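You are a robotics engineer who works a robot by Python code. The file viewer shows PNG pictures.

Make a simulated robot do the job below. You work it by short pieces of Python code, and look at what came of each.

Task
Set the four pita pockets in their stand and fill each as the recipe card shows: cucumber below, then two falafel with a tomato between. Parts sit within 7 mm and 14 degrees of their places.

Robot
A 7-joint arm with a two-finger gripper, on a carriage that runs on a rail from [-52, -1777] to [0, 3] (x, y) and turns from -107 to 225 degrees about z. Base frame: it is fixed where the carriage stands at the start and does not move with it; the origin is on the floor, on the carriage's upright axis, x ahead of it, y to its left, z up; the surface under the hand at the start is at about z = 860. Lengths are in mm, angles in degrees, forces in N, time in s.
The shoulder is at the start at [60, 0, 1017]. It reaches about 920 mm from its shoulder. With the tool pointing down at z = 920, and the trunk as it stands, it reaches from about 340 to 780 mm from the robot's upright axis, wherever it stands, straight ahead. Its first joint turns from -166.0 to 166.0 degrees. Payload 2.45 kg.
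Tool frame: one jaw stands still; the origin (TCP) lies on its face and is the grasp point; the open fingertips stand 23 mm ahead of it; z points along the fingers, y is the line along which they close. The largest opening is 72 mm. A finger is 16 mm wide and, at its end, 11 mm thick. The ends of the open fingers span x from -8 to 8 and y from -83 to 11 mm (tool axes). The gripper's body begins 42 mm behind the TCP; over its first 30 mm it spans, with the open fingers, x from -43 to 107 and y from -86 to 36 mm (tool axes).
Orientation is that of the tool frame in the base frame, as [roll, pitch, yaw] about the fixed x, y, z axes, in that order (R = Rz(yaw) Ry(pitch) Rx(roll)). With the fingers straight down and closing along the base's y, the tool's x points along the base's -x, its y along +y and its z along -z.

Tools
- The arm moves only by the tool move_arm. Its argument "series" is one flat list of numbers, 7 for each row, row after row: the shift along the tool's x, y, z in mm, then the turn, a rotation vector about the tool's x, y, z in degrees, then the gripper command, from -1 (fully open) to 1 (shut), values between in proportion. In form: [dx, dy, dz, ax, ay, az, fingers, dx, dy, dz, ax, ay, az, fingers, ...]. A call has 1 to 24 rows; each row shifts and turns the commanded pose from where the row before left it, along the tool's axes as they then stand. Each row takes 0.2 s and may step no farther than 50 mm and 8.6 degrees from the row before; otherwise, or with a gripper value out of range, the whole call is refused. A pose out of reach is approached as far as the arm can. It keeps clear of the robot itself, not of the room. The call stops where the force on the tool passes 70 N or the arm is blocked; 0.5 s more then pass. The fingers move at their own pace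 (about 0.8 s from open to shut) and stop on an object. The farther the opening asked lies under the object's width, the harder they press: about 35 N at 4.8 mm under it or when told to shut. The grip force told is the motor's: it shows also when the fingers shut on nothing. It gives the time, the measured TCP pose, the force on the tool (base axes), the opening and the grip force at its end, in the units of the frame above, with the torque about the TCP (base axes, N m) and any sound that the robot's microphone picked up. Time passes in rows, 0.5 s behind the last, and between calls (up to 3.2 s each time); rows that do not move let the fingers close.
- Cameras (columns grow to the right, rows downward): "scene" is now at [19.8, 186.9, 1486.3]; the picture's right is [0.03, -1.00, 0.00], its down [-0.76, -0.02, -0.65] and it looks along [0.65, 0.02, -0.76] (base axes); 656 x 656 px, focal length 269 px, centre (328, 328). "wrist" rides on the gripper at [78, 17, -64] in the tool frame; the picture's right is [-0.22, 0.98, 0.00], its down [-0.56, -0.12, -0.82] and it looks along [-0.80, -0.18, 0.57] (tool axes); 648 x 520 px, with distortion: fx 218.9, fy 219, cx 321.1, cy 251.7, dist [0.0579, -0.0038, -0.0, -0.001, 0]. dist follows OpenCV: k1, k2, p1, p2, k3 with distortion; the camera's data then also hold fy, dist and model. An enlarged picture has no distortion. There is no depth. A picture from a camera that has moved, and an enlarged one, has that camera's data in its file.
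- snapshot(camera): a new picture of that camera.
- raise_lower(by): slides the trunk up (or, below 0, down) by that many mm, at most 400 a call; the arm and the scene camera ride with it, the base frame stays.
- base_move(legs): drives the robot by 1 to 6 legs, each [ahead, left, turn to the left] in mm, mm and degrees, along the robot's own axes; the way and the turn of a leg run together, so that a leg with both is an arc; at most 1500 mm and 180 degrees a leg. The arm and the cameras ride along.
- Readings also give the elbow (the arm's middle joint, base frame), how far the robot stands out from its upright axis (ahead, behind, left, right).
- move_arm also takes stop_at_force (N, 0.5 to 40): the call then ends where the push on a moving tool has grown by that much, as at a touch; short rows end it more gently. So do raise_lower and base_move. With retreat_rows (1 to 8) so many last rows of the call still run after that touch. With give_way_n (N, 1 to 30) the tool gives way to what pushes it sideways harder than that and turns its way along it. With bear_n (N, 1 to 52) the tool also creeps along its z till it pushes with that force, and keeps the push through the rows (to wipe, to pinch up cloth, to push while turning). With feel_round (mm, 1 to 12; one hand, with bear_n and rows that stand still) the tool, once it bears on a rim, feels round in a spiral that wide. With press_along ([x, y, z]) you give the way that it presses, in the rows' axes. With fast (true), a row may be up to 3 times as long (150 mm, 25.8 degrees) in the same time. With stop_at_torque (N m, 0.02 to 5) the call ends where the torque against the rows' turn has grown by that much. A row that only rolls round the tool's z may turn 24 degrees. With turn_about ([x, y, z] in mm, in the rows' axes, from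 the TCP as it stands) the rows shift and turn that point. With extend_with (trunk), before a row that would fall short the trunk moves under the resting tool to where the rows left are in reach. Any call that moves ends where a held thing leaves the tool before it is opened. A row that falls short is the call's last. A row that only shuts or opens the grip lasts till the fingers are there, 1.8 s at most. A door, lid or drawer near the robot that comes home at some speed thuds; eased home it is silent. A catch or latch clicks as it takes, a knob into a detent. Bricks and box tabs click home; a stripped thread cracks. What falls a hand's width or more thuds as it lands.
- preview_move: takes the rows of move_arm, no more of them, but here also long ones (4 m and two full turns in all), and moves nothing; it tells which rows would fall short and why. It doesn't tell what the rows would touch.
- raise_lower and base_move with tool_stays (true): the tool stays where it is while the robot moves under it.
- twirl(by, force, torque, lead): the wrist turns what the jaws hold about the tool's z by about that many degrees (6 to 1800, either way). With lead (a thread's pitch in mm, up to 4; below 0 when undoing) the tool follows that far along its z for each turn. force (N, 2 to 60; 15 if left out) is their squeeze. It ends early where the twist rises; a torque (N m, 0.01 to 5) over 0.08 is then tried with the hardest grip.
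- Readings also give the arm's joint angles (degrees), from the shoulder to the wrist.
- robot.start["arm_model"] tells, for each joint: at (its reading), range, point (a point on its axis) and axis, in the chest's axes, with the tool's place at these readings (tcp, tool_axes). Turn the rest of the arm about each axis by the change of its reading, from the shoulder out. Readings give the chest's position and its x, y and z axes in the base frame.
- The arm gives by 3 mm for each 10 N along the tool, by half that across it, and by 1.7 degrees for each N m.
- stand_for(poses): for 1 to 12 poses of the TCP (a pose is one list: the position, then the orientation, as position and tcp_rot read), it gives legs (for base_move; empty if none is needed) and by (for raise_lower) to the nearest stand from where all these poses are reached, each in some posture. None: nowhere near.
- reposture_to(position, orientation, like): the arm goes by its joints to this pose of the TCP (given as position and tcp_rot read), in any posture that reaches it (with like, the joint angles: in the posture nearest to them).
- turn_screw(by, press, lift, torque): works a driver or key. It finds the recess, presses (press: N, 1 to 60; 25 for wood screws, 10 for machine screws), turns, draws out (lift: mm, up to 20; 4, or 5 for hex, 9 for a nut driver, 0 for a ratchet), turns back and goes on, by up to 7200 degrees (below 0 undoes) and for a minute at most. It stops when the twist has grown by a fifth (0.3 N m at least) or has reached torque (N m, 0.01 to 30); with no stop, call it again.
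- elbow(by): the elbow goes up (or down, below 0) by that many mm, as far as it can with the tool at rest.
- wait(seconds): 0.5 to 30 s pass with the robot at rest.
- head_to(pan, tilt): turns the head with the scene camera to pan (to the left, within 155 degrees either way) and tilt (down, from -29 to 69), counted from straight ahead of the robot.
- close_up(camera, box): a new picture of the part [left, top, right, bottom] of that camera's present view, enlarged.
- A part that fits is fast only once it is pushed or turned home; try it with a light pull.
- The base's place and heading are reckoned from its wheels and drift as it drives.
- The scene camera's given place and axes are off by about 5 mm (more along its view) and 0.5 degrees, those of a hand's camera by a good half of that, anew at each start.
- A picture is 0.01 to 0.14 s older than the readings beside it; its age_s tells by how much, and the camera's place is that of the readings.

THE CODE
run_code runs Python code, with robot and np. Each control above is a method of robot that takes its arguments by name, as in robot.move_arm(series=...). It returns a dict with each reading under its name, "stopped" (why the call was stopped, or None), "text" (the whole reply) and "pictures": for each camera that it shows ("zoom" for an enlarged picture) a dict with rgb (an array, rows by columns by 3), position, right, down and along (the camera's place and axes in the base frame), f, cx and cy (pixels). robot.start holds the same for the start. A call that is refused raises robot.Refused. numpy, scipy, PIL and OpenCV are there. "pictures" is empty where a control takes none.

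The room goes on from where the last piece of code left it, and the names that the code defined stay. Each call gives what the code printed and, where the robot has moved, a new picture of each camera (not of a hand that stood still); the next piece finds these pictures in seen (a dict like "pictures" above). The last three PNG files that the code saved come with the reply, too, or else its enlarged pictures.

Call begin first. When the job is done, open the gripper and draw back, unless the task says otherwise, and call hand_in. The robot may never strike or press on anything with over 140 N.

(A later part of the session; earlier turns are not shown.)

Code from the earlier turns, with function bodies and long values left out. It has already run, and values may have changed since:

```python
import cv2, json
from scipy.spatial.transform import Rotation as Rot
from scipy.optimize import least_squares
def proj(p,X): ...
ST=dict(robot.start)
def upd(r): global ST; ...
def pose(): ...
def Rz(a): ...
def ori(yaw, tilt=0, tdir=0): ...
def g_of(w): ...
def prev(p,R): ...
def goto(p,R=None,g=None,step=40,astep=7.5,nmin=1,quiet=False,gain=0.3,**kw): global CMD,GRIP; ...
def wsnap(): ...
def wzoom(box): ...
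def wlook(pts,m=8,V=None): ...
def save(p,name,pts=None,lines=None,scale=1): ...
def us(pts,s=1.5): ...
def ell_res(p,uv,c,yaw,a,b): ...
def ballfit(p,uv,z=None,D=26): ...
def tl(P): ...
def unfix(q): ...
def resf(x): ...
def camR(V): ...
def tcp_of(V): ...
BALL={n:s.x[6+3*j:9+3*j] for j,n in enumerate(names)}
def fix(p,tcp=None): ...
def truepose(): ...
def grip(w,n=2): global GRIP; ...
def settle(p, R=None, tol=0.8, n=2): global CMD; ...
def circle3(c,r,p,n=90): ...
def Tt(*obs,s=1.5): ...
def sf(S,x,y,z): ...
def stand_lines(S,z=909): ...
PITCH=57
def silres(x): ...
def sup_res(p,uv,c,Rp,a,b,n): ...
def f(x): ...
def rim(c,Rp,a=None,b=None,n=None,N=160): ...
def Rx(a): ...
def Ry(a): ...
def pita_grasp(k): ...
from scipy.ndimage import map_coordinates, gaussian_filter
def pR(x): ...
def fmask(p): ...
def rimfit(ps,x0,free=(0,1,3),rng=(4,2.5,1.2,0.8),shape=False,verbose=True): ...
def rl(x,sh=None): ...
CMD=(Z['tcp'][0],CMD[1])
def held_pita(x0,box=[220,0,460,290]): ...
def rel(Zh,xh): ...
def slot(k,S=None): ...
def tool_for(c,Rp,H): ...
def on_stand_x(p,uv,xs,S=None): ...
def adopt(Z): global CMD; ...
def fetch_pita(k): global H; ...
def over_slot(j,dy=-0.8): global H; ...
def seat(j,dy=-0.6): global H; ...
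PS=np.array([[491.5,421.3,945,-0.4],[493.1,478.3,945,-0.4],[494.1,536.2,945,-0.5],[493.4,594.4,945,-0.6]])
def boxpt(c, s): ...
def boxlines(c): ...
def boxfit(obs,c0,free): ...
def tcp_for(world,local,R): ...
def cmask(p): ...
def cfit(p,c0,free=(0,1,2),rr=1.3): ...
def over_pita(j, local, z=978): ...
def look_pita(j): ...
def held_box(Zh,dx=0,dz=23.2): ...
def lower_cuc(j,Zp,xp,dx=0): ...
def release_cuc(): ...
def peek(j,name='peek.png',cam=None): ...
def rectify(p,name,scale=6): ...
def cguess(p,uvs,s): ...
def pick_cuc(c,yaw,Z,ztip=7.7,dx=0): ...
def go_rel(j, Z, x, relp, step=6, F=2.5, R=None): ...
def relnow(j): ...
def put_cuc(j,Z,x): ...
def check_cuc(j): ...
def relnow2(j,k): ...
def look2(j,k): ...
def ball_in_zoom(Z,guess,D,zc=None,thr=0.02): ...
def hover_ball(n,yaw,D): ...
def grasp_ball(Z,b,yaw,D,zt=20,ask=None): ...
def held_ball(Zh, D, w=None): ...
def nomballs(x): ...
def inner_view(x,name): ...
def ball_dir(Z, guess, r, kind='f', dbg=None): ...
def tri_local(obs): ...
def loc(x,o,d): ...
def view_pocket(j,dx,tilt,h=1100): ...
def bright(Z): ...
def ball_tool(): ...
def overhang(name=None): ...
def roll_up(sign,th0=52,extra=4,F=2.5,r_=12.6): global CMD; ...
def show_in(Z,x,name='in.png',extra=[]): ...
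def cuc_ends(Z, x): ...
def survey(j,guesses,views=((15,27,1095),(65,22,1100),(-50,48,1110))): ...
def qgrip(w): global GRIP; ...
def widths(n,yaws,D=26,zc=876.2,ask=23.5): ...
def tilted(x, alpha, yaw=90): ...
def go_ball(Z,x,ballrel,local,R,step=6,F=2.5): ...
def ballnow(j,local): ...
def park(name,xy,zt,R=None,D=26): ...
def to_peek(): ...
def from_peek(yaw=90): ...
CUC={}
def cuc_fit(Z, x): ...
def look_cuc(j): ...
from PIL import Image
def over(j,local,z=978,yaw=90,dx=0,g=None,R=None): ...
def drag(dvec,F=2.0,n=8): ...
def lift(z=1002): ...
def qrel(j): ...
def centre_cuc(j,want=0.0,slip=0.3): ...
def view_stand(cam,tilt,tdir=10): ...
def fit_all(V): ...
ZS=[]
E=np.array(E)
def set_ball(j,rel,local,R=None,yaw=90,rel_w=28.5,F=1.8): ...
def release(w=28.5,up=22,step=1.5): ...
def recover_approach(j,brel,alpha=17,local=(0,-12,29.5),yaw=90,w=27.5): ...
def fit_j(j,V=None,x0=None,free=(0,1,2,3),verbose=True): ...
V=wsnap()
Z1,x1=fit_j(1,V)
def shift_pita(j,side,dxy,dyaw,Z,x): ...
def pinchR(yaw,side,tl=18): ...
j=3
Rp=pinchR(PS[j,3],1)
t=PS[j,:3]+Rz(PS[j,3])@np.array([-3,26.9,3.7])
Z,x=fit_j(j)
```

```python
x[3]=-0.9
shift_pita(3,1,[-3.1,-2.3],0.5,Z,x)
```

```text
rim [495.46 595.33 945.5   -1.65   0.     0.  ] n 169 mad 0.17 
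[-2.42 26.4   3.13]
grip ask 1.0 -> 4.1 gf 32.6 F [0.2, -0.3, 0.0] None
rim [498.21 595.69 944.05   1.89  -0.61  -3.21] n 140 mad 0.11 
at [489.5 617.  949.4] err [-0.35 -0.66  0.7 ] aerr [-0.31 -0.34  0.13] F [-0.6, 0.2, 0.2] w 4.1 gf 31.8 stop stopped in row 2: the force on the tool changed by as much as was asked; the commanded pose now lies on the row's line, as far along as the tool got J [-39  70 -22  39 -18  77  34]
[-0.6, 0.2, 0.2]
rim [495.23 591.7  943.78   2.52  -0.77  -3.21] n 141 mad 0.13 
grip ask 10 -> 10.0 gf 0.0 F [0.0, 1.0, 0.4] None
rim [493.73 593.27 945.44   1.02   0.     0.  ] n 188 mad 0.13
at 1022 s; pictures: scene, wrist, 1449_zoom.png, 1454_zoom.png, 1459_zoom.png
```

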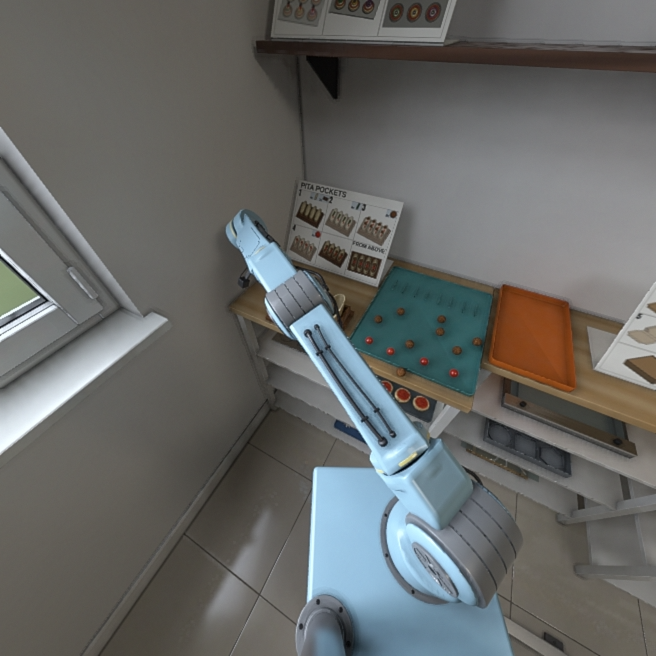

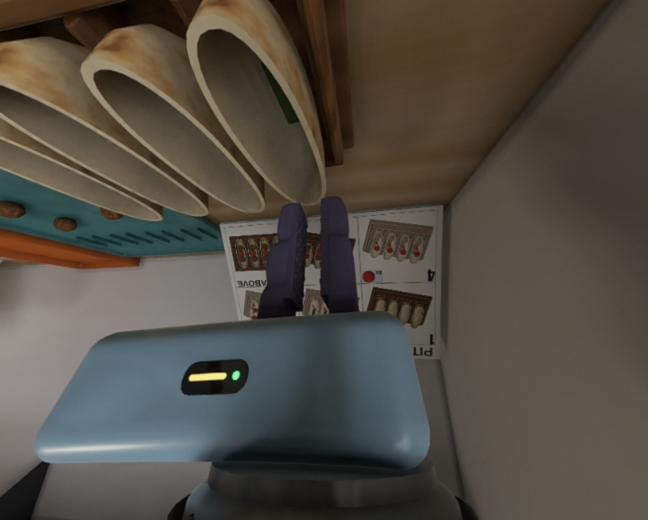

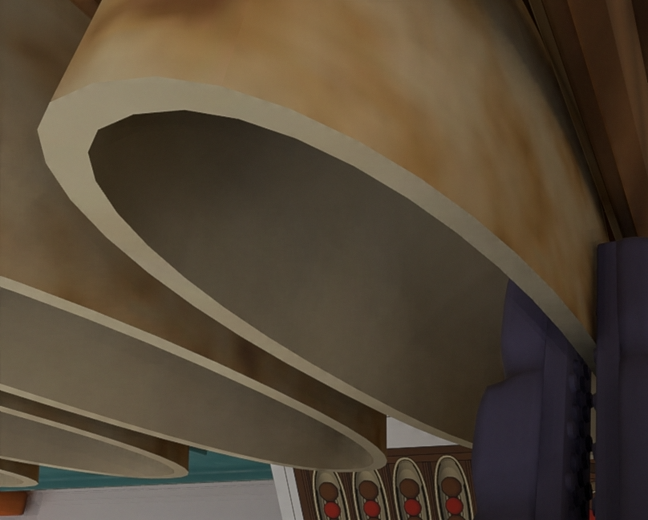

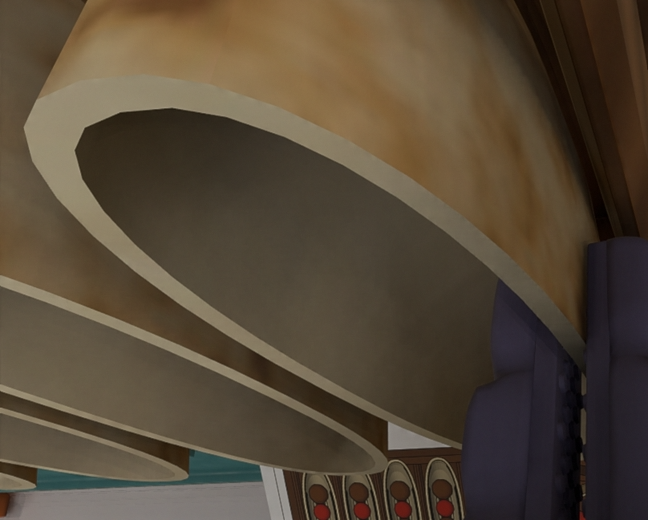

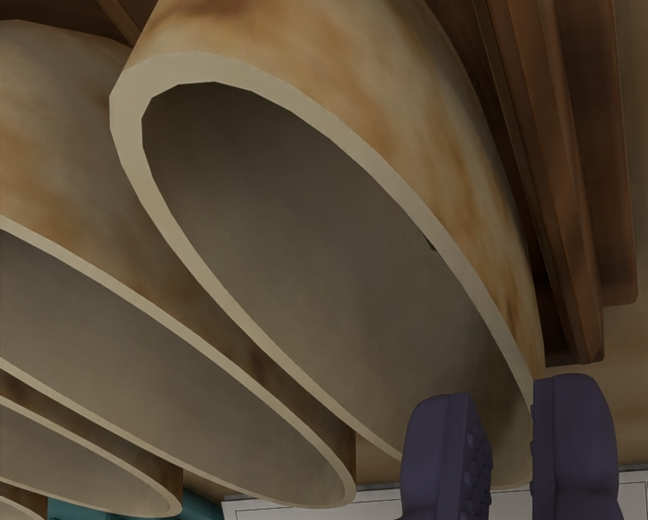

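```python
goto([490,540,1030],ori(45,8,30),gain=0.15,quiet=True)
def push_pita(j,d):
    Z,x=over(j,[0,0,23],g=g_of(10),dx=-25)
    r=go_rel(j,Z,x,[-27,0,-21],step=6,F=2.5); assert not r['stopped']
    Z,x,q=qrel(j); r=go_rel(j,Z,x,[-31,0,-21],step=2,F=2.5); Z,x,q0=qrel(j); print(q0,x[:4])
    moved=0; cmd=0; Rp=Rz(x[3])
    for it in range(6):
        stp=(3.0 if it==0 else min(3.0,d-moved)); p,R=CMD
        goto(p+Rp@np.array([-stp,0,0]),R,step=0.75,gain=0,stop_at_force=3,quiet=True); cmd+=stp
        Z,x,q=qrel(j); moved=cmd-(q0[0]-q[0]); print('  ',q,x[:4],'moved',round(moved,1))
        PS[j,:2]=x[:2]
        if moved>d-0.6: break
    p,R=CMD; goto(p+Rp@np.array([5,0,3]),R,step=2,gain=0,quiet=True); lift()
push_pita(2,3.9)
CUC[0]=np.array([3.5,0.1]); centre_cuc(0,slip=0.6)
to_peek()
for j in range(4): Z,x=look_cuc(j)
```

```text
rim [497.39 535.49 944.29  -1.3    0.     0.  ] n 286 mad 0.14 
at [468.4 540.2 923.6] err [-1.99  4.1   0.31] aerr [ 0.6  -0.01  0.3 ] F [0.3, -0.1, -1.0] w 10.0 gf 0.0 stop None J [-23  59   7  64 -25  66 -52]
[-30.47  -0.2  -19.84] [496.9  536.48 945.1   -1.33]
   [-33.75  -0.35 -19.81] [496.33 536.97 944.11  -1.38] moved -0.3
   [-35.64  -0.89 -20.72] [496.14 536.26 944.33  -1.38] moved 0.8
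   [-36.34   1.5  -22.19] [494.06 536.91 946.42   0.21] moved 3.1
   [-36.05   0.51 -21.31] [492.28 535.96 946.06  -2.75] moved 4.2
at [458.7 538.6 927.4] err [-2.66  2.31 -0.27] aerr [ 0.6  -0.01  0.25] F [0.7, 0.5, -0.7] w 10.0 gf 0.0 stop None J [-23  58   7  67 -24  65 -51]
rim [492.89 423.11 944.47   0.4    0.     0.  ] n 263 mad 0.1 
at [493.8 423.6 920.6] err [-1.12  1.82  5.48] aerr [0.3 0.1 0.2] F [-1.5, -0.9, 4.7] w 1.9 gf 0.0 stop stopped in row 7: the force on the tool changed by as much as was asked; the commanded pose now lies on the row's line, as far along as the tool got J [-12  50   8  85 -22  53 -56]
pocket 0 start [  0.62   1.73 -25.98] pita [494.6  421.02 946.28  -0.7 ]
    [ -2.23   1.75 -25.96] pita [494.18 421.64 945.96  -0.5 ] [0.2, 0.4, 0.6]
    [ -3.44   1.11 -25.73] pita [492.67 422.46 945.96  -0.56] [0.6, -0.1, 2.9]
at [486.9 423.  920.8] err [-0.3 -0.1 -3.5] aerr [-0.1 -0.  -0. ] F [-0.7, 0.6, 0.5] w 2.2 gf 0.0 stop stopped in row 2: the held thing left the tool; the commanded pose is now the measured one J [-13  50   8  86 -22  52 -55]
rim [493.46 423.37 946.65   0.52   0.     0.  ] n 276 mad 0.08 
pocket 0 rel slot [-0.1   0.87] cucumber centre [1.17 0.15] size 44.0 11.5
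rim [492.66 478.05 943.78  -1.6    0.     0.  ] n 265 mad 0.07 
pocket 1 rel slot [-1.19 -1.45] cucumber centre [0.82 0.25] size 44.2 11.7
rim [493.47 535.49 945.74  -5.05   0.     0.  ] n 249 mad 0.08 
pocket 2 rel slot [-0.68 -1.01] cucumber centre [ 0.35 -0.42] size 44.2 11.7
rim [492.93 591.15 946.21   1.05   0.     0.  ] n 279 mad 0.07 
pocket 3 rel slot [-1.52 -2.35] cucumber centre [ 0.61 -0.48] size 44.3 11.8
at 1059 s; pictures: scene, wrist, c1.png, c2.png, c3.png
```

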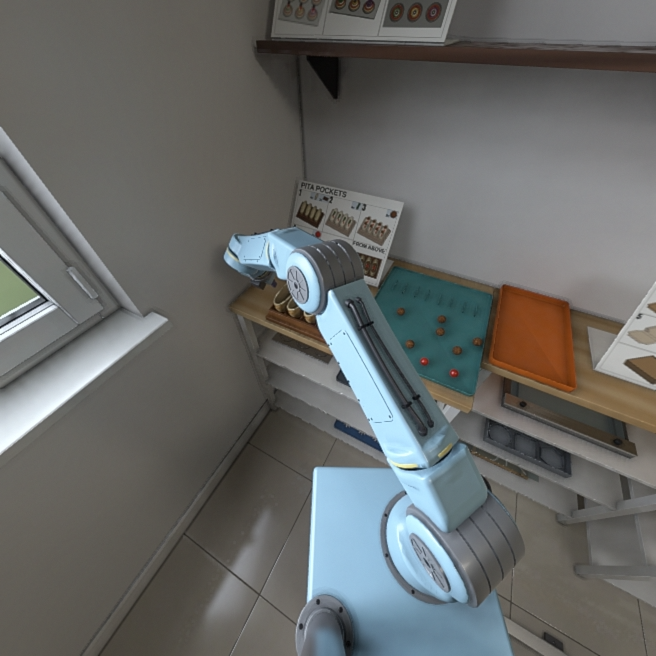

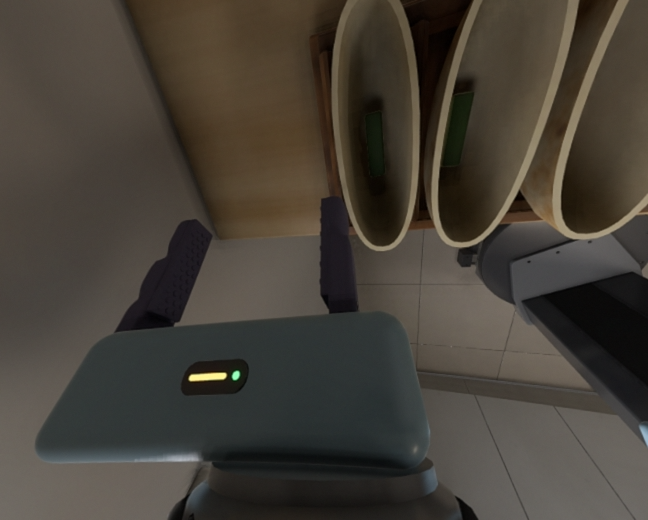

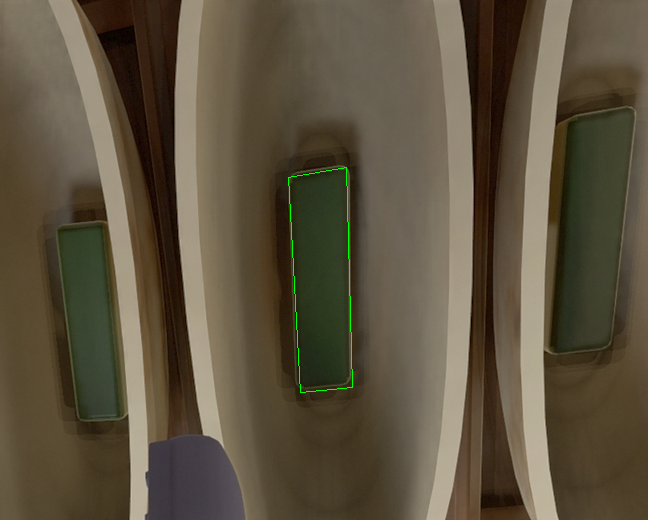

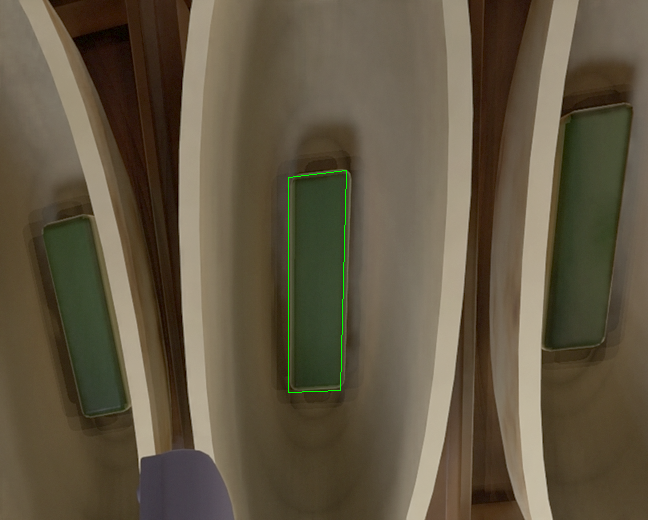

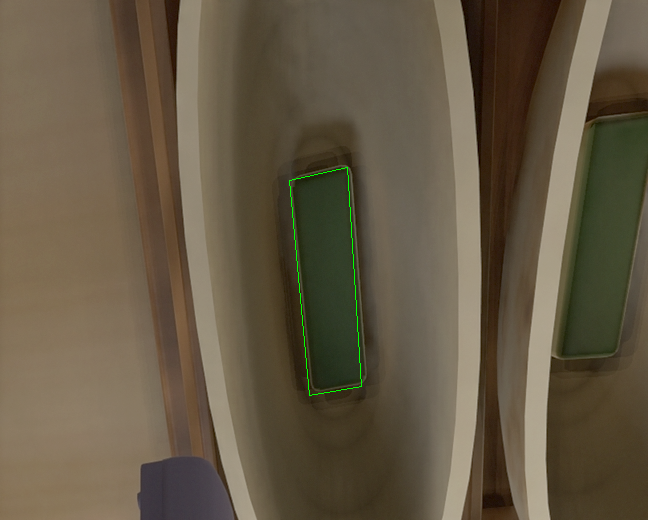

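```python
def rectify(Z,xr,yr,z,res=0.1):
    xs=np.arange(xr[1],xr[0],-res); ys=np.arange(yr[1],yr[0],-res); Y,X=np.meshgrid(ys,xs)
    uv=proj(Z,np.stack([X.ravel(),Y.ravel(),np.full(X.size,z)],1)).astype(np.float32)
    return cv2.remap(Z['rgb'].astype(np.float32),uv[:,0].reshape(X.shape),uv[:,1].reshape(X.shape),cv2.INTER_LINEAR)
def end_patches(V,S,z):
    out=[]
    for sx in (1,-1):
        for k in (1,0,-1):
            c=sf(S,sx*59.5,k*PITCH,z); Z=wlook(np.array([c+[a,b,0] for a in (-13,13) for b in (-13,13)]),1,V)
            out.append((c,rectify(Z,(c[0]-12,c[0]+12),(c[1]-12,c[1]+12),z)))
    return out
# templates from the earlier, hand-picked view
TPL=[]
for Zs_,e in zip(ZS,E):
    TPL.append(rectify(Zs_,(e[0]-6,e[0]+6),(e[1]-4.5,e[1]+4.5),e[2]))
def nrm(a):
    g=np.log(a[...,0]+3); g=cv2.GaussianBlur(g,(0,0),2)-cv2.GaussianBlur(g,(0,0),10); return np.clip(g,-0.12,0.12).astype(np.float32)
def measure_stand(S0,cam=None,show=True):
    cam=[S0[0]+6,S0[1]-8,1200] if cam is None else cam
    R=ori(180,25,10); t=tcp_for(cam,[84,18,-65],R); goto(t,R,gain=0.15,g=g_of(72),quiet=True)
    V=wsnap(); XA=np.array([fit_j(j,V,verbose=False)[1] for j in range(4)]); z=909+XA[:,2].mean()-945
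    P=[];tiles=[]
    for (c,im),T in zip(end_patches(V,S0,z),TPL):
        m=cv2.matchTemplate(nrm(im),nrm(T),cv2.TM_CCOEFF_NORMED); _,mx,_,loc_=cv2.minMaxLoc(m)
        u,v=loc_[0]+45,loc_[1]+60; P.append([c[0]+12-v*0.1,c[1]+12-u*0.1,mx])
        t_=np.clip(im*2.8,0,255).astype(np.uint8).copy(); cv2.circle(t_,(u,v),3,(0,255,0),1); tiles.append(t_[:240,:240])
    P=np.array(P); Image.fromarray(np.concatenate([np.concatenate(tiles[:3],1),np.concatenate(tiles[3:],1)],0)).save('ends.png')
    M=np.array([[sx*59.7,k*PITCH] for sx in (1,-1) for k in (1,0,-1)])
    s=least_squares(lambda v:((M*v[3])@Rz(v[2])[:2,:2].T+v[:2]-P[:,:2]).ravel(),[S0[0],S0[1],S0[2],1.01],loss='cauchy',f_scale=0.5); v=s.x
    print('stand',v,'res',np.round(np.abs(s.fun).max(),1),'match',P[:,2].round(2))
    off=np.array([np.r_[Rz(v[2])[:2,:2].T@(XA[j,:2]-v[:2])/v[3]-[0,(j-1.5)*PITCH],XA[j,3]-v[2]] for j in range(4)]); print(off)
    return v[:3],off
S,OFF=measure_stand(np.array([492.5,507.5,-0.9]))
```

```text
stand [493.01 505.21  -0.94   1.02] res 6.5 match [0.61 0.89 0.78 0.45 0.94 0.9 ]
[[ 0.91  1.78  1.21]
 [ 0.48  0.05 -0.67]
 [-0.81 -0.27 -4.2 ]
 [-0.48 -0.65  1.9 ]]
at 1060 s; pictures: scene, wrist, ends.png
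```

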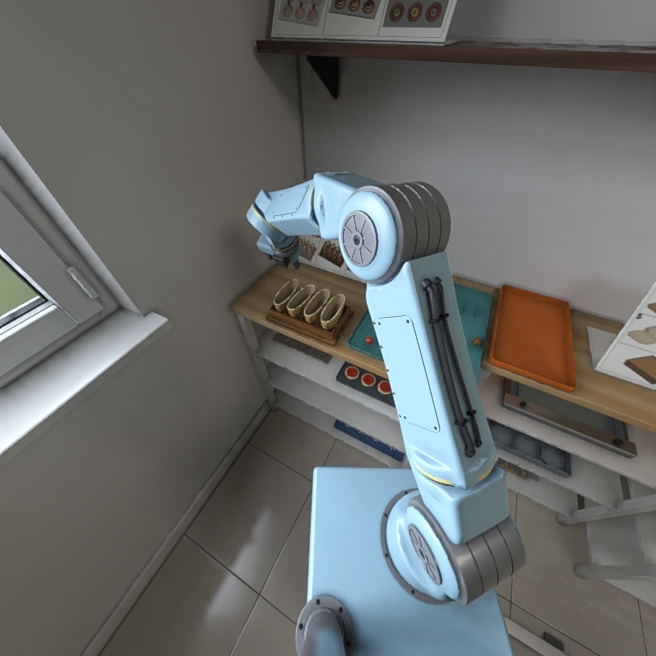

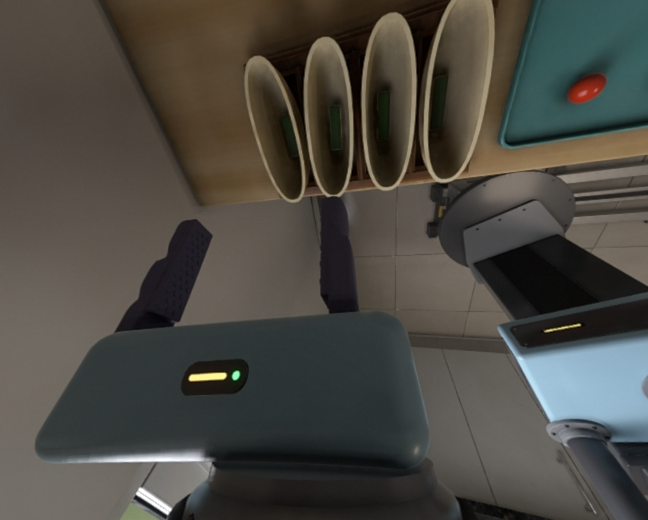

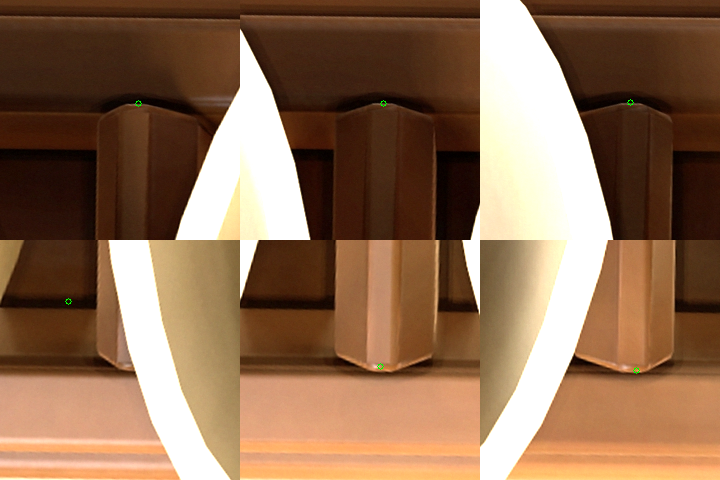

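```python
SW=np.array([492.6,506.5,-0.94]); from_peek(90)
def yaw_pita(j,target):
    Z,x=over(j,[0,0,23],g=g_of(10),dx=-25)
    r=go_rel(j,Z,x,[-27,0,-19],step=6,F=2.5); assert not r['stopped']
    Z,x,q=qrel(j); r=go_rel(j,Z,x,[-33,0,-19],step=2,F=2.5); Z,x,q=qrel(j); print(q,x[:4]); sg=np.sign(target-x[3])
    for it in range(7):
        e=target-x[3]
        if e*sg<0.7: break
        p,R=CMD; goto(p+Rz(x[3])@np.array([0,-sg*min(1.6,0.5+abs(e)*0.6),0]),R,step=0.6,gain=0,stop_at_force=3,quiet=True)
        PS[j,3]=x[3]+sg*0.8; Z,x,q=qrel(j); print('  ',q,x[:4]); PS[j,:2]=x[:2]; PS[j,3]=x[3]
    p,R=CMD; goto(p+Rz(x[3])@np.array([5,-q[1],3]),R,step=2,gain=0,quiet=True); lift()
    Z,x=fit_j(j); PS[j,:2]=x[:2]; PS[j,3]=x[3]
yaw_pita(2,-0.9)
```

```text
rim [491.5  536.53 944.66  -5.09   0.     0.  ] n 281 mad 0.13 
[-33.94  -0.52 -18.59] [493.12 535.5  945.75  -5.2 ]
   [-33.09  -2.29 -18.62] [492.07 536.05 945.63  -5.22]
   [-33.35  -4.49 -18.32] [491.86 535.7  944.98  -5.36]
   [-33.37  -4.57 -18.33] [491.9  535.44 944.76  -3.72]
   [-32.72  -4.75 -18.97] [491.67 536.07 944.47  -3.  ]
   [-32.39  -5.07 -19.24] [491.71 535.35 945.67  -0.66]
rim [491.02 535.34 944.08  -0.21   0.     0.  ] n 301 mad 0.13
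at 1076 s; pictures: scene, wrist, pita.png
```

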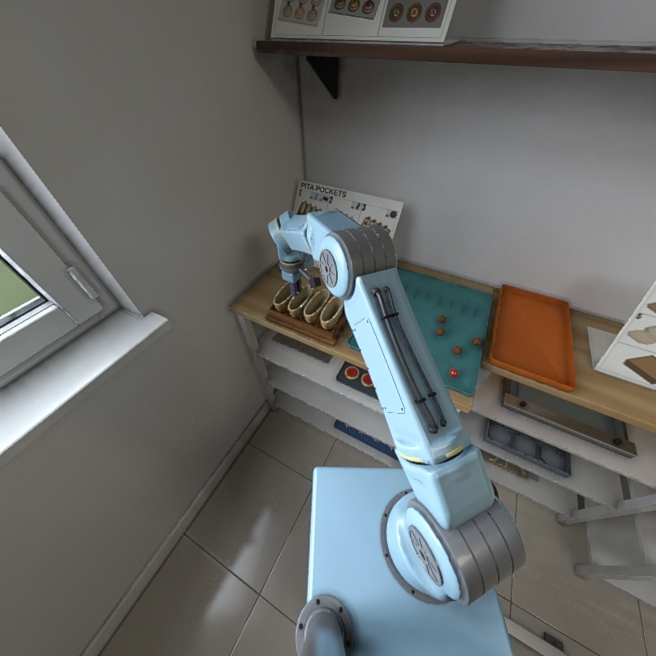

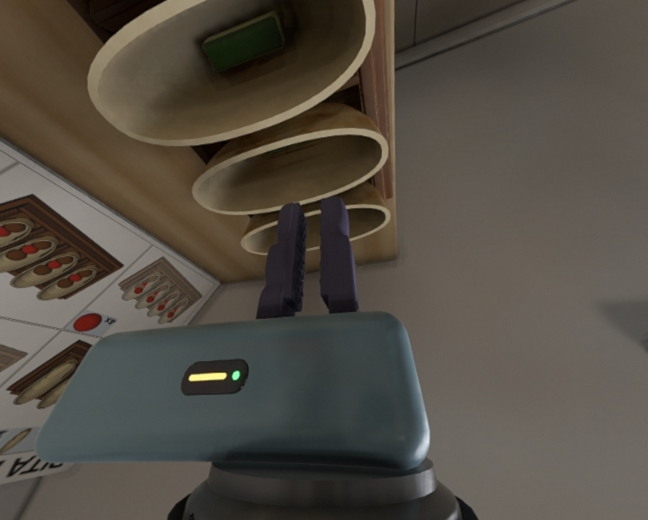

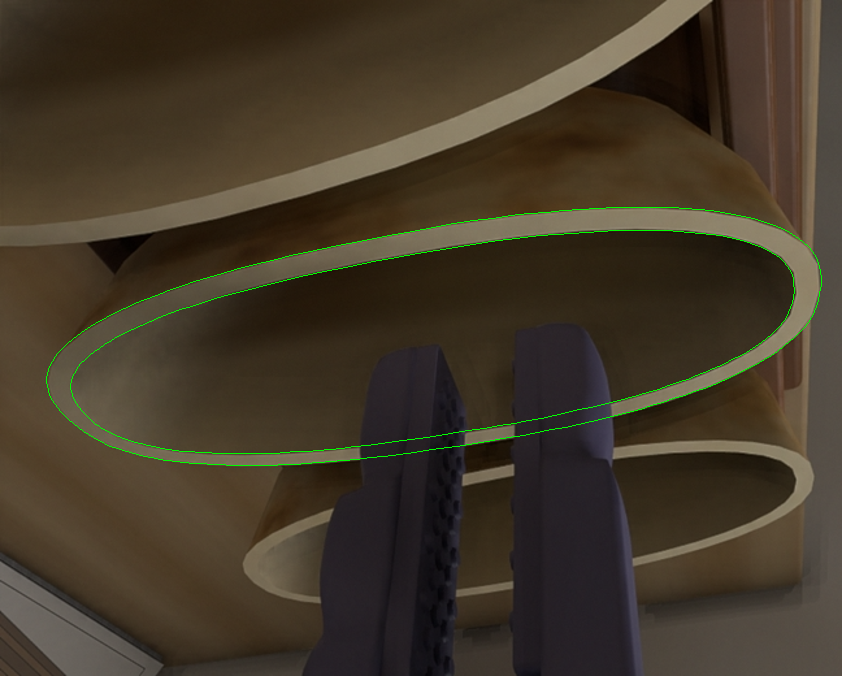

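```python
Z=hover_ball('t1',90,23.4); b,q=ball_in_zoom(Z,BALL['t1'],23.4,875.2,thr=0.15); save(bright(Z),'b.png',lines=[circle3(b,11.7,Z)]); BALL['t1']=b
R=ori(90); adopt(Z); t=tcp_for(b,[0,-12.2,27.3],R)
r=goto(t,R,g=g_of(27),step=6,gain=0,stop_at_force=3,quiet=True)
Zh=wzoom([255,150,345,240]); hb=held_ball(Zh,23.4)
r=grip(18.5)
Zh=wzoom([255,150,345,240]); hb=held_ball(Zh,23.4); save(bright(Zh),'h.png')
goto(t+[0,0,10],R,step=3,gain=0,quiet=True); print(ST['width'],ST['grasp_force'])
for k in range(3):
    r=upd(robot.wait(seconds=4)); print(r['width'],r['grasp_force'])
Zh=wzoom([255,150,345,240]); hb=held_ball(Zh,23.4); save(bright(Zh),'h2.png')
```

```text
ball [473.91 287.8  875.2 ] D 22.96 q 0.012
held by size [ -0.69 -12.21  28.29] nearest [  3.31 -10.76  23.85] q 0.026
grip ask 18.5 -> 20.3 gf 15.6 F [0.7, -0.4, -0.1] None
held by size [ -0.96 -10.59  27.78] nearest [ 3.19 -9.17 23.2 ] q 0.068
20.3 15.4
20.3 15.6
20.3 15.2
20.3 15.2
held by size [ -1.22 -10.6   28.02] nearest [ 3.17 -9.11 23.19] q 0.069
at 1096 s; pictures: scene, wrist, b.png, h.png, h2.png
```

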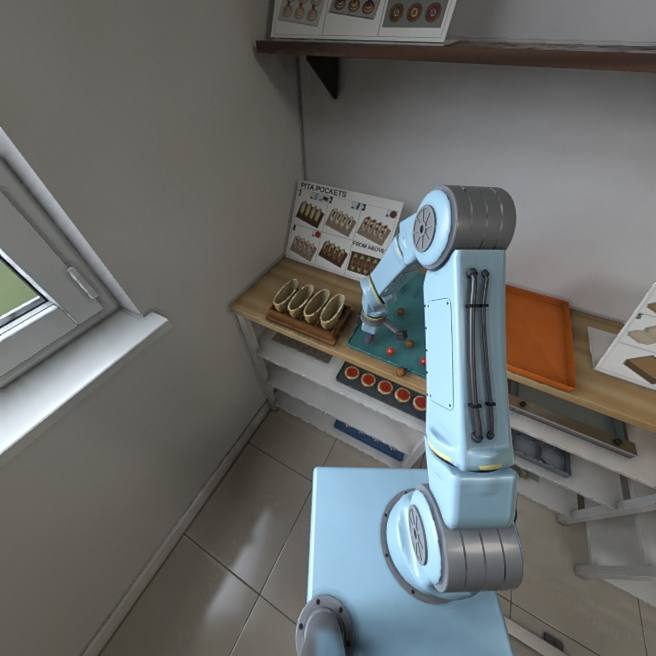

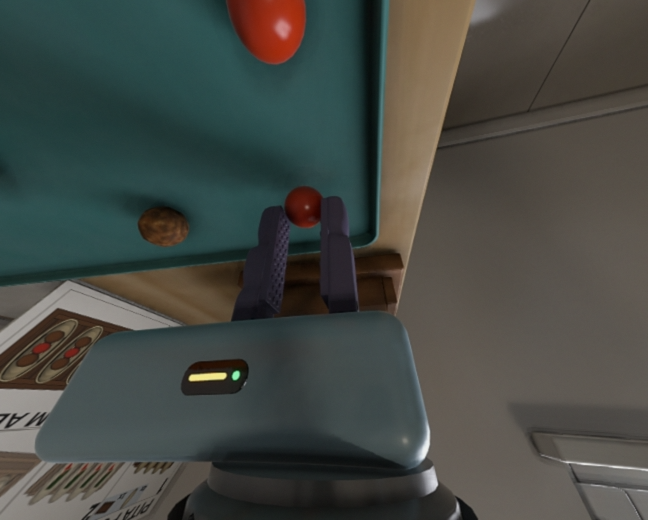

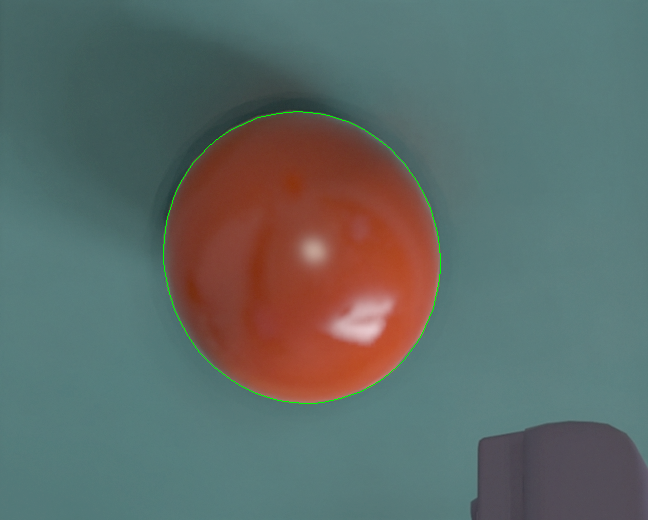

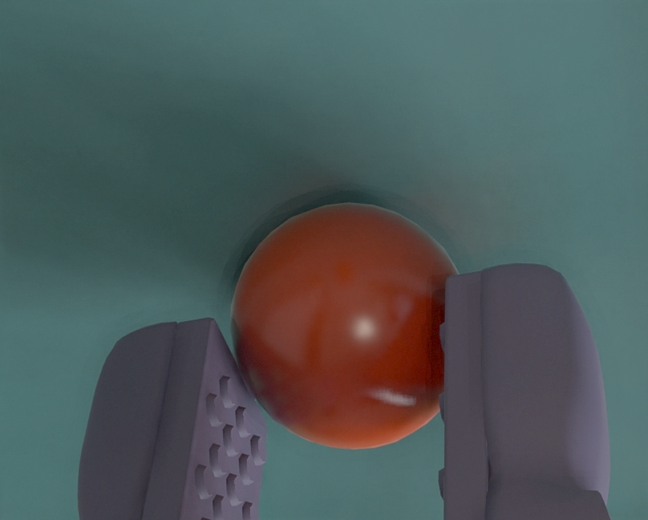

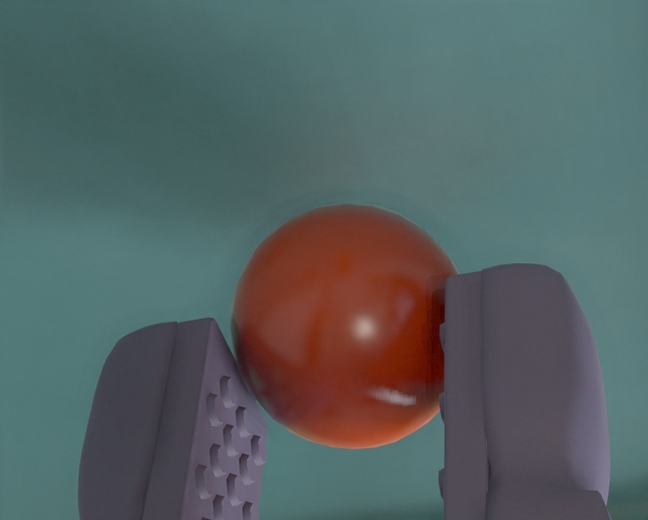

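```python
def ball_tool(Zh,D,guess,kind='t'):
    p,R=Zh['tcp']; o_,d,g,info=ball_dir(Zh,p+R@np.array(guess,float),D/2,kind)
    return R.T@(o_-p),R.T@d,info
def on_plane(o_,d,k,val): return o_+d*(val-o_[k])/d[k]
o_,d,info=ball_tool(Zh,23,[0,-10.2,27]); print('held',on_plane(o_,d,2,27.3),on_plane(o_,d,1,-10.15),info)
pz=pose()[0][2]
r=grip(25,n=1); upd(robot.wait(seconds=1))
Zd=wzoom([250,130,350,230]); hb=held_ball(Zd,23.0); save(bright(Zd),'h.png')
o_,d,info=ball_tool(Zd,23,hb[0]); print('landed',on_plane(o_,d,2,37.3),on_plane(o_,d,2,pz-875.2),info)
```

```text
held [ -0.51 -10.4   27.3 ] [  0.22 -10.15  26.49] (76, np.float64(11.4), 0.09)
grip ask 25 -> 24.3 gf 0.0 F [0.3, 0.1, 0.5] None
held by size [ 0.68 -7.62 35.31] nearest [ 7.1  -5.62 27.52] q 0.096
landed [-0.93 -8.14 37.3 ] [-0.02 -7.86 36.2 ] (78, np.float64(11.4), 0.1)
at 1097 s; pictures: scene, wrist, h.png
```

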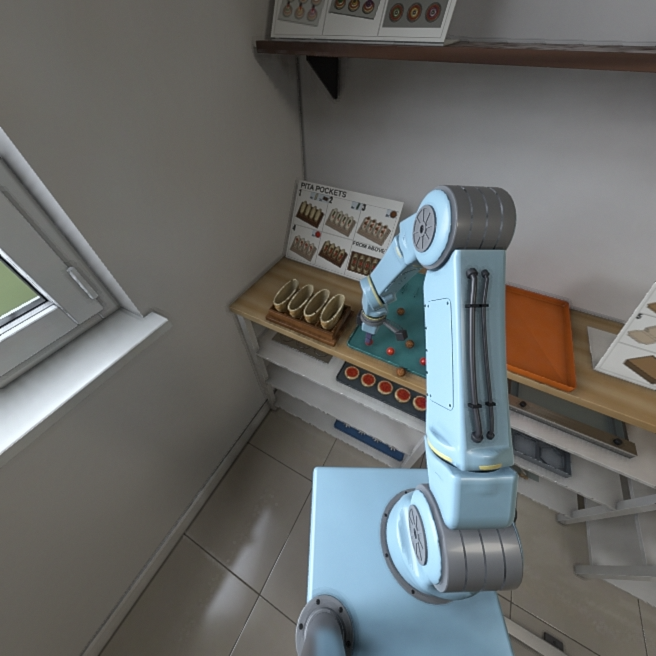

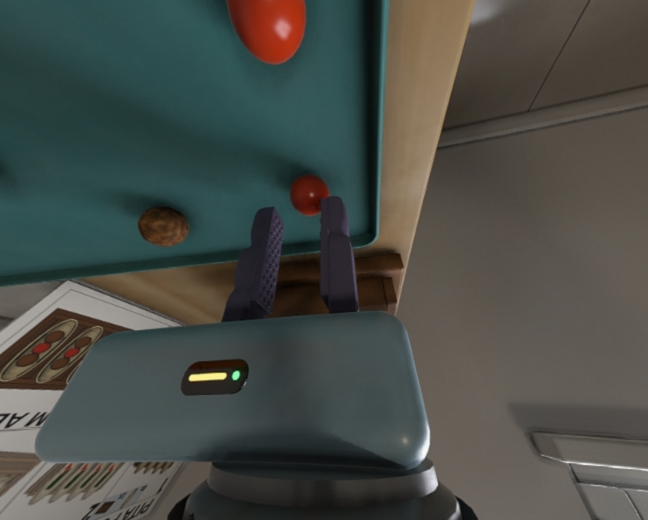

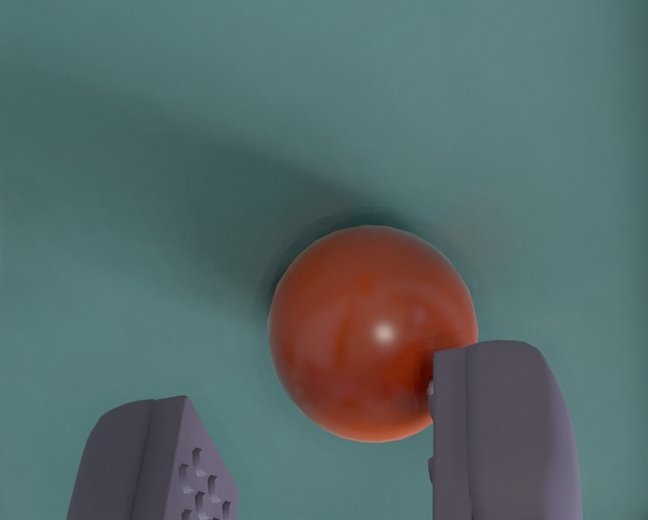

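```python
p,R=Zd['tcp']; BALL['t1']=p+R@np.array([-0.3,-8,36.5]); BALL['t1'][2]=875.2
def shot(n,yaw,D=26.4,zc=876.2,h=36,thr=0.02):
    R=ori(yaw); b=BALL[n]; p,Rc_=CMD; t=tcp_for(b,[0,-22,20],R)
    if p[2]<930: goto([p[0],p[1],935],Rc_,step=15,gain=0.15,quiet=True)
    if np.linalg.norm((t-p)[:2])>60 or p[2]>950: goto([t[0],t[1],max(950,min(p[2],1000))],R,g=g_of(50),gain=0.15,quiet=True)
    goto(t+[0,0,h],R,g=g_of(50),step=25,gain=0.15,quiet=True)
    V=wsnap(); Z=wlook(circle3(b,D/2+7,V),2,V); b,q=ball_in_zoom(Z,b,D,zc,thr); return Z,b
SHOT={}
tiles=[]
for n in ['f5','f8','f6','f2','f1','f4']:
    Z,b=shot(n,0); BALL[n]=b; SHOT[n]=[(Z,b)]
    uv=proj(Z,b)[0].astype(int); im=np.pad(np.clip(Z['rgb'].astype(float)*1.5,0,255).astype(np.uint8),((200,200),(200,200),(0,0)))
    tiles.append(im[uv[1]:uv[1]+400,uv[0]:uv[0]+400])
Image.fromarray(np.concatenate([np.concatenate(tiles[:3],1),np.concatenate(tiles[3:],1)],0)).save('fal.png')
```

```text
ball [571.15 292.59 876.2 ] D 26.42 q 0.011
at [638.9 257.  951. ] err [-3.79 -0.48  1.  ] aerr [ 0.1  0.1 -0.2] F [0.1, 0.0, 0.0] w 49.9 gf 0.0 stop None J [ -5  54 -16  73  -2  65  -7]
ball [640.77 236.48 876.2 ] D 26.73 q 0.008
ball [514.41 171.77 876.2 ] D 26.44 q 0.01
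ball [606.98  96.99 876.2 ] D 26.83 q 0.014
ball [665.49 102.78 876.2 ] D 26.88 q 0.01
ball [553.37  36.45 876.2 ] D 26.65 q 0.014
at 1110 s; pictures: scene, wrist, fal.png
```

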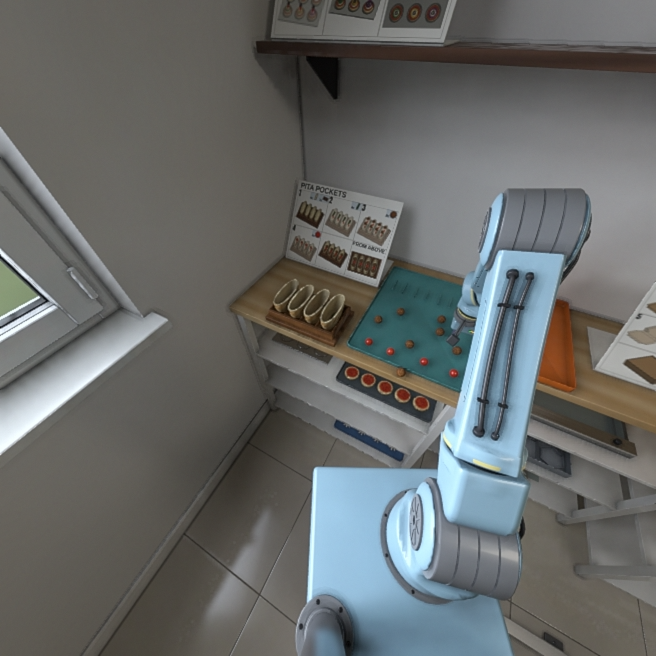

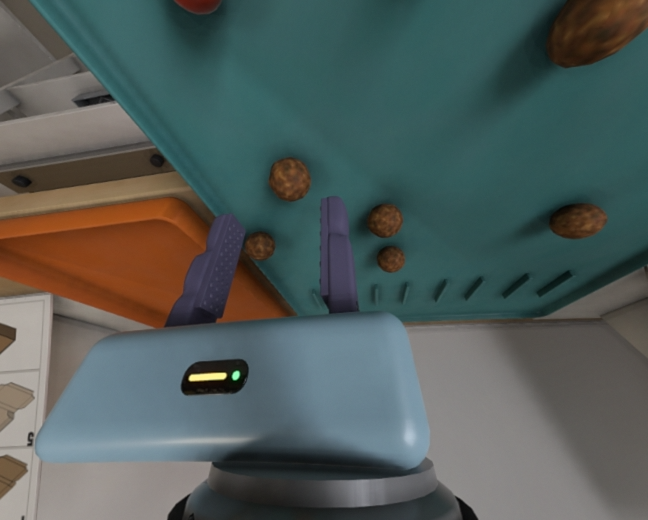

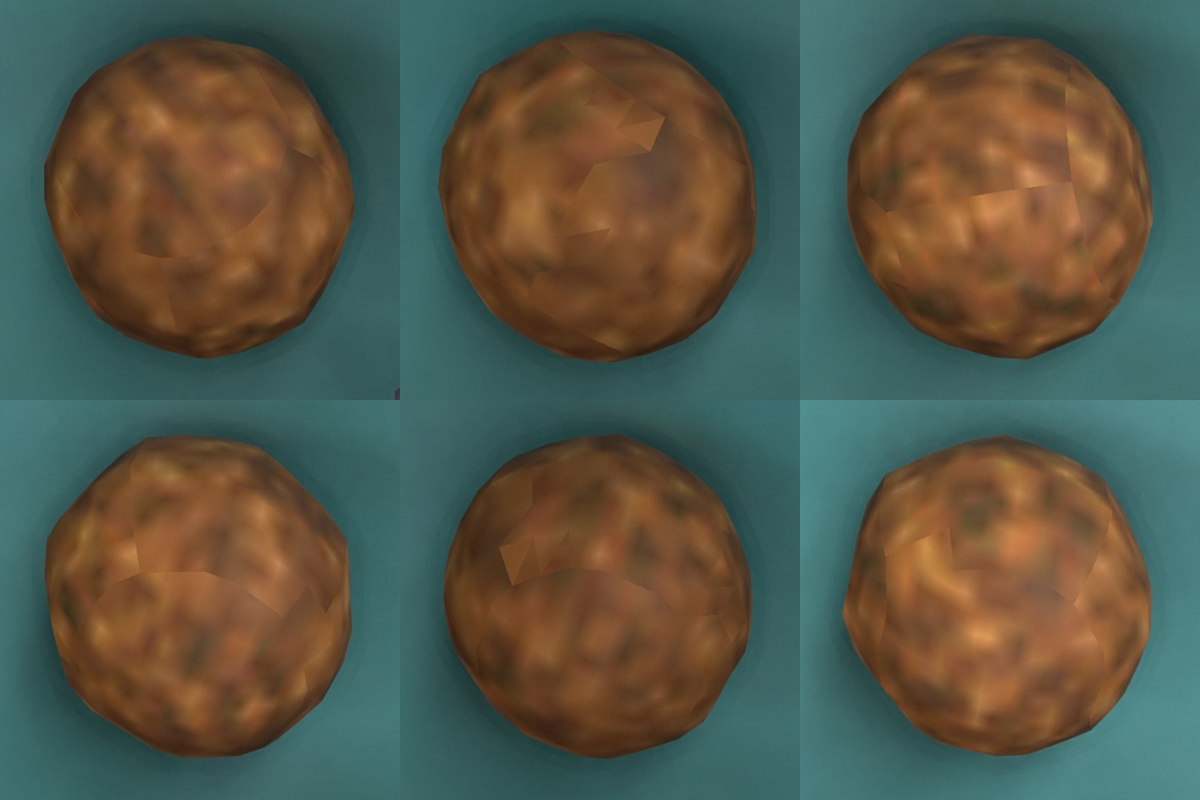

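```python
def texview(Z,b,r=13.2):
    a=np.log(Z['rgb'].astype(np.float32)[...,0]+8); o=np.array(Z['position']); s=Z['f']/np.linalg.norm(b-o)
    m=np.zeros(a.shape,np.uint8); cv2.fillPoly(m,[proj(Z,circle3(b,r-0.7,Z)).astype(np.int32)],1); m=m.astype(np.float32)
    g=lambda x,sg: cv2.GaussianBlur(x*m,(0,0),sg*s)/(cv2.GaussianBlur(m,(0,0),sg*s)+1e-4)
    return (g(a,0.4)-g(a,1.8))
def sample(Z,b,N,hp,r=13.2):
    o=np.array(Z['position']); P=b+r*N; v=o-P; v/=np.linalg.norm(v,axis=1,keepdims=True); c=(v*N).sum(1)
    uv=proj(Z,P); val=map_coordinates(hp,[uv[:,1],uv[:,0]],order=1); return val,np.clip((c-0.4)/0.6,0,1)
NL,NO=120,240
la=(np.arange(NL)+0.5)/NL*np.pi-np.pi/2; lo=(np.arange(NO)+0.5)/NO*2*np.pi-np.pi
GRID=np.stack([np.outer(np.cos(la),np.cos(lo)),np.outer(np.cos(la),np.sin(lo)),np.outer(np.sin(la),np.ones(NO))],-1).reshape(-1,3)
def make_map(views,Rs=None):
    num=np.zeros(len(GRID));den=np.zeros(len(GRID))
    for i,(Z,b) in enumerate(views):
        N=GRID if Rs is None else GRID@Rs[i].T
        v,w=sample(Z,b,N,texview(Z,b)); num+=v*w*w; den+=w*w
    return (num/(den+1e-6)).reshape(NL,NO).astype(np.float32),(den>0.01).reshape(NL,NO).astype(np.float32)
def fib(n):
    i=np.arange(n)+0.5; z=1-2*i/n; t=i*np.pi*(3-5**.5); return np.stack([np.sqrt(1-z*z)*np.cos(t),np.sqrt(1-z*z)*np.sin(t),z],1)
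def pts_of(views,n):
    N=fib(n); num=np.zeros(n);den=np.zeros(n)
    for Z,b in views:
        v,w=sample(Z,b,N,texview(Z,b)); num+=v*w*w; den+=w*w
    ok=den>0.02; return N[ok].astype(np.float32),(num/(den+1e-6))[ok].astype(np.float32)
def score(Rm,N,v,M):
    Q=np.einsum('nj,rjk->rnk',N,Rm.astype(np.float32))   # world -> body
    i=np.clip(((np.arcsin(np.clip(Q[...,2],-1,1))/np.pi+0.5)*NL).astype(int),0,NL-1); k=((np.arctan2(Q[...,1],Q[...,0])/(2*np.pi)+0.5)*NO).astype(int)%NO
    m=M[0][i,k]; w=M[1][i,k]; n=w.sum(1)
    c=(m*v*w).sum(1)/np.sqrt((m*m*w).sum(1)*(v*v*w).sum(1)+1e-12); return c,n/len(N)
ROTS=Rot.random(150000,random_state=1).as_matrix().astype(np.float32)
def orient(views,M,top=3,R0_=None):
    N,v=pts_of(views,900)
    if R0_ is None:
        z=np.concatenate([(lambda c,f:c*np.sqrt(f))(*score(ROTS[i:i+10000],N,v,M)) for i in range(0,len(ROTS),10000)]); cand=ROTS[np.argsort(-z)[:25]]
    else: cand=[R0_]
    N,v=pts_of(views,3000); out=[]; rs=np.random.RandomState(0)
    for Rc in cand:
        for sg in ((6,3,1.5,0.7) if R0_ is not None else (3,1.5,0.7)):
            T=np.concatenate([[Rc],Rot.from_rotvec(rs.randn(150,3)*np.radians(sg)).as_matrix()@Rc]); c,f=score(T,N,v,M); i=np.argmax(c*np.sqrt(f)); Rc=T[i]
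        if all(np.degrees(Rot.from_matrix(Rc@o_[2].T).magnitude())>10 for o_ in out): out.append((float(c[i]),float(f[i]),Rc))
    out.sort(key=lambda o_:-o_[0]*np.sqrt(o_[1]))
    for c,f,Rc in out[:top]: print('   corr %.2f overlap %.2f pole'%(c,f),Rc[:,2],'tilt %.0f'%np.degrees(np.arccos(Rc[2,2])),'yaw %.0f'%np.degrees(np.arctan2(Rc[1,0]-Rc[0,1],Rc[0,0]+Rc[1,1])))
    return out[0]
for yaw in (-85,0,85,170): SHOT['f2'].append(shot('f2',yaw))
MAP=make_map(SHOT['f2'])
Image.fromarray(np.clip(128+MAP[0][::-1]*900*MAP[1][::-1],0,255).astype(np.uint8)).resize((960,480)).save('map.png')
for n in ['f1','f4','f5','f6','f8']: print(n); orient(SHOT[n],MAP)
```

```text
ball [607.71  97.89 876.2 ] D 26.3 q 0.013
ball [606.71  97.65 876.2 ] D 26.73 q 0.013
ball [607.88  96.48 876.2 ] D 26.57 q 0.012
ball [607.68  96.04 876.2 ] D 27.0 q 0.014
f1
   corr 0.65 overlap 0.97 pole [ 0. -0.  1.] tilt 0 yaw 151
   corr 0.65 overlap 0.32 pole [-0.1   0.71 -0.69] tilt 134 yaw 9
   corr 0.46 overlap 0.58 pole [ 0.67 -0.33  0.66] tilt 48 yaw -34
f4
   corr 0.74 overlap 0.98 pole [-0.02  0.    1.  ] tilt 1 yaw 113
   corr 0.44 overlap 0.69 pole [-0.13  0.99 -0.03] tilt 91 yaw -171
   corr 0.39 overlap 0.89 pole [-0.51 -0.6   0.61] tilt 52 yaw -72
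f5
   corr 0.80 overlap 1.00 pole [-0.91  0.06  0.41] tilt 66 yaw -153
   corr 0.32 overlap 1.00 pole [-0.29  0.48  0.83] tilt 34 yaw 130
f6
   corr 0.74 overlap 0.39 pole [-0.03 -1.    0.01] tilt 89 yaw 32
   corr 0.58 overlap 0.48 pole [ 0.39 -0.78  0.49] tilt 61 yaw 78
   corr 0.46 overlap 0.74 pole [-0.53  0.83 -0.19] tilt 101 yaw 90
f8
   corr 0.60 overlap 0.58 pole [-0.56  0.69 -0.45] tilt 117 yaw -110
   corr 0.39 overlap 0.95 pole [0.03 0.73 0.68] tilt 47 yaw 21
   corr 0.54 overlap 0.48 pole [-0.03  0.9  -0.44] tilt 116 yaw 135
at 1121 s; pictures: scene, wrist, map.png
```

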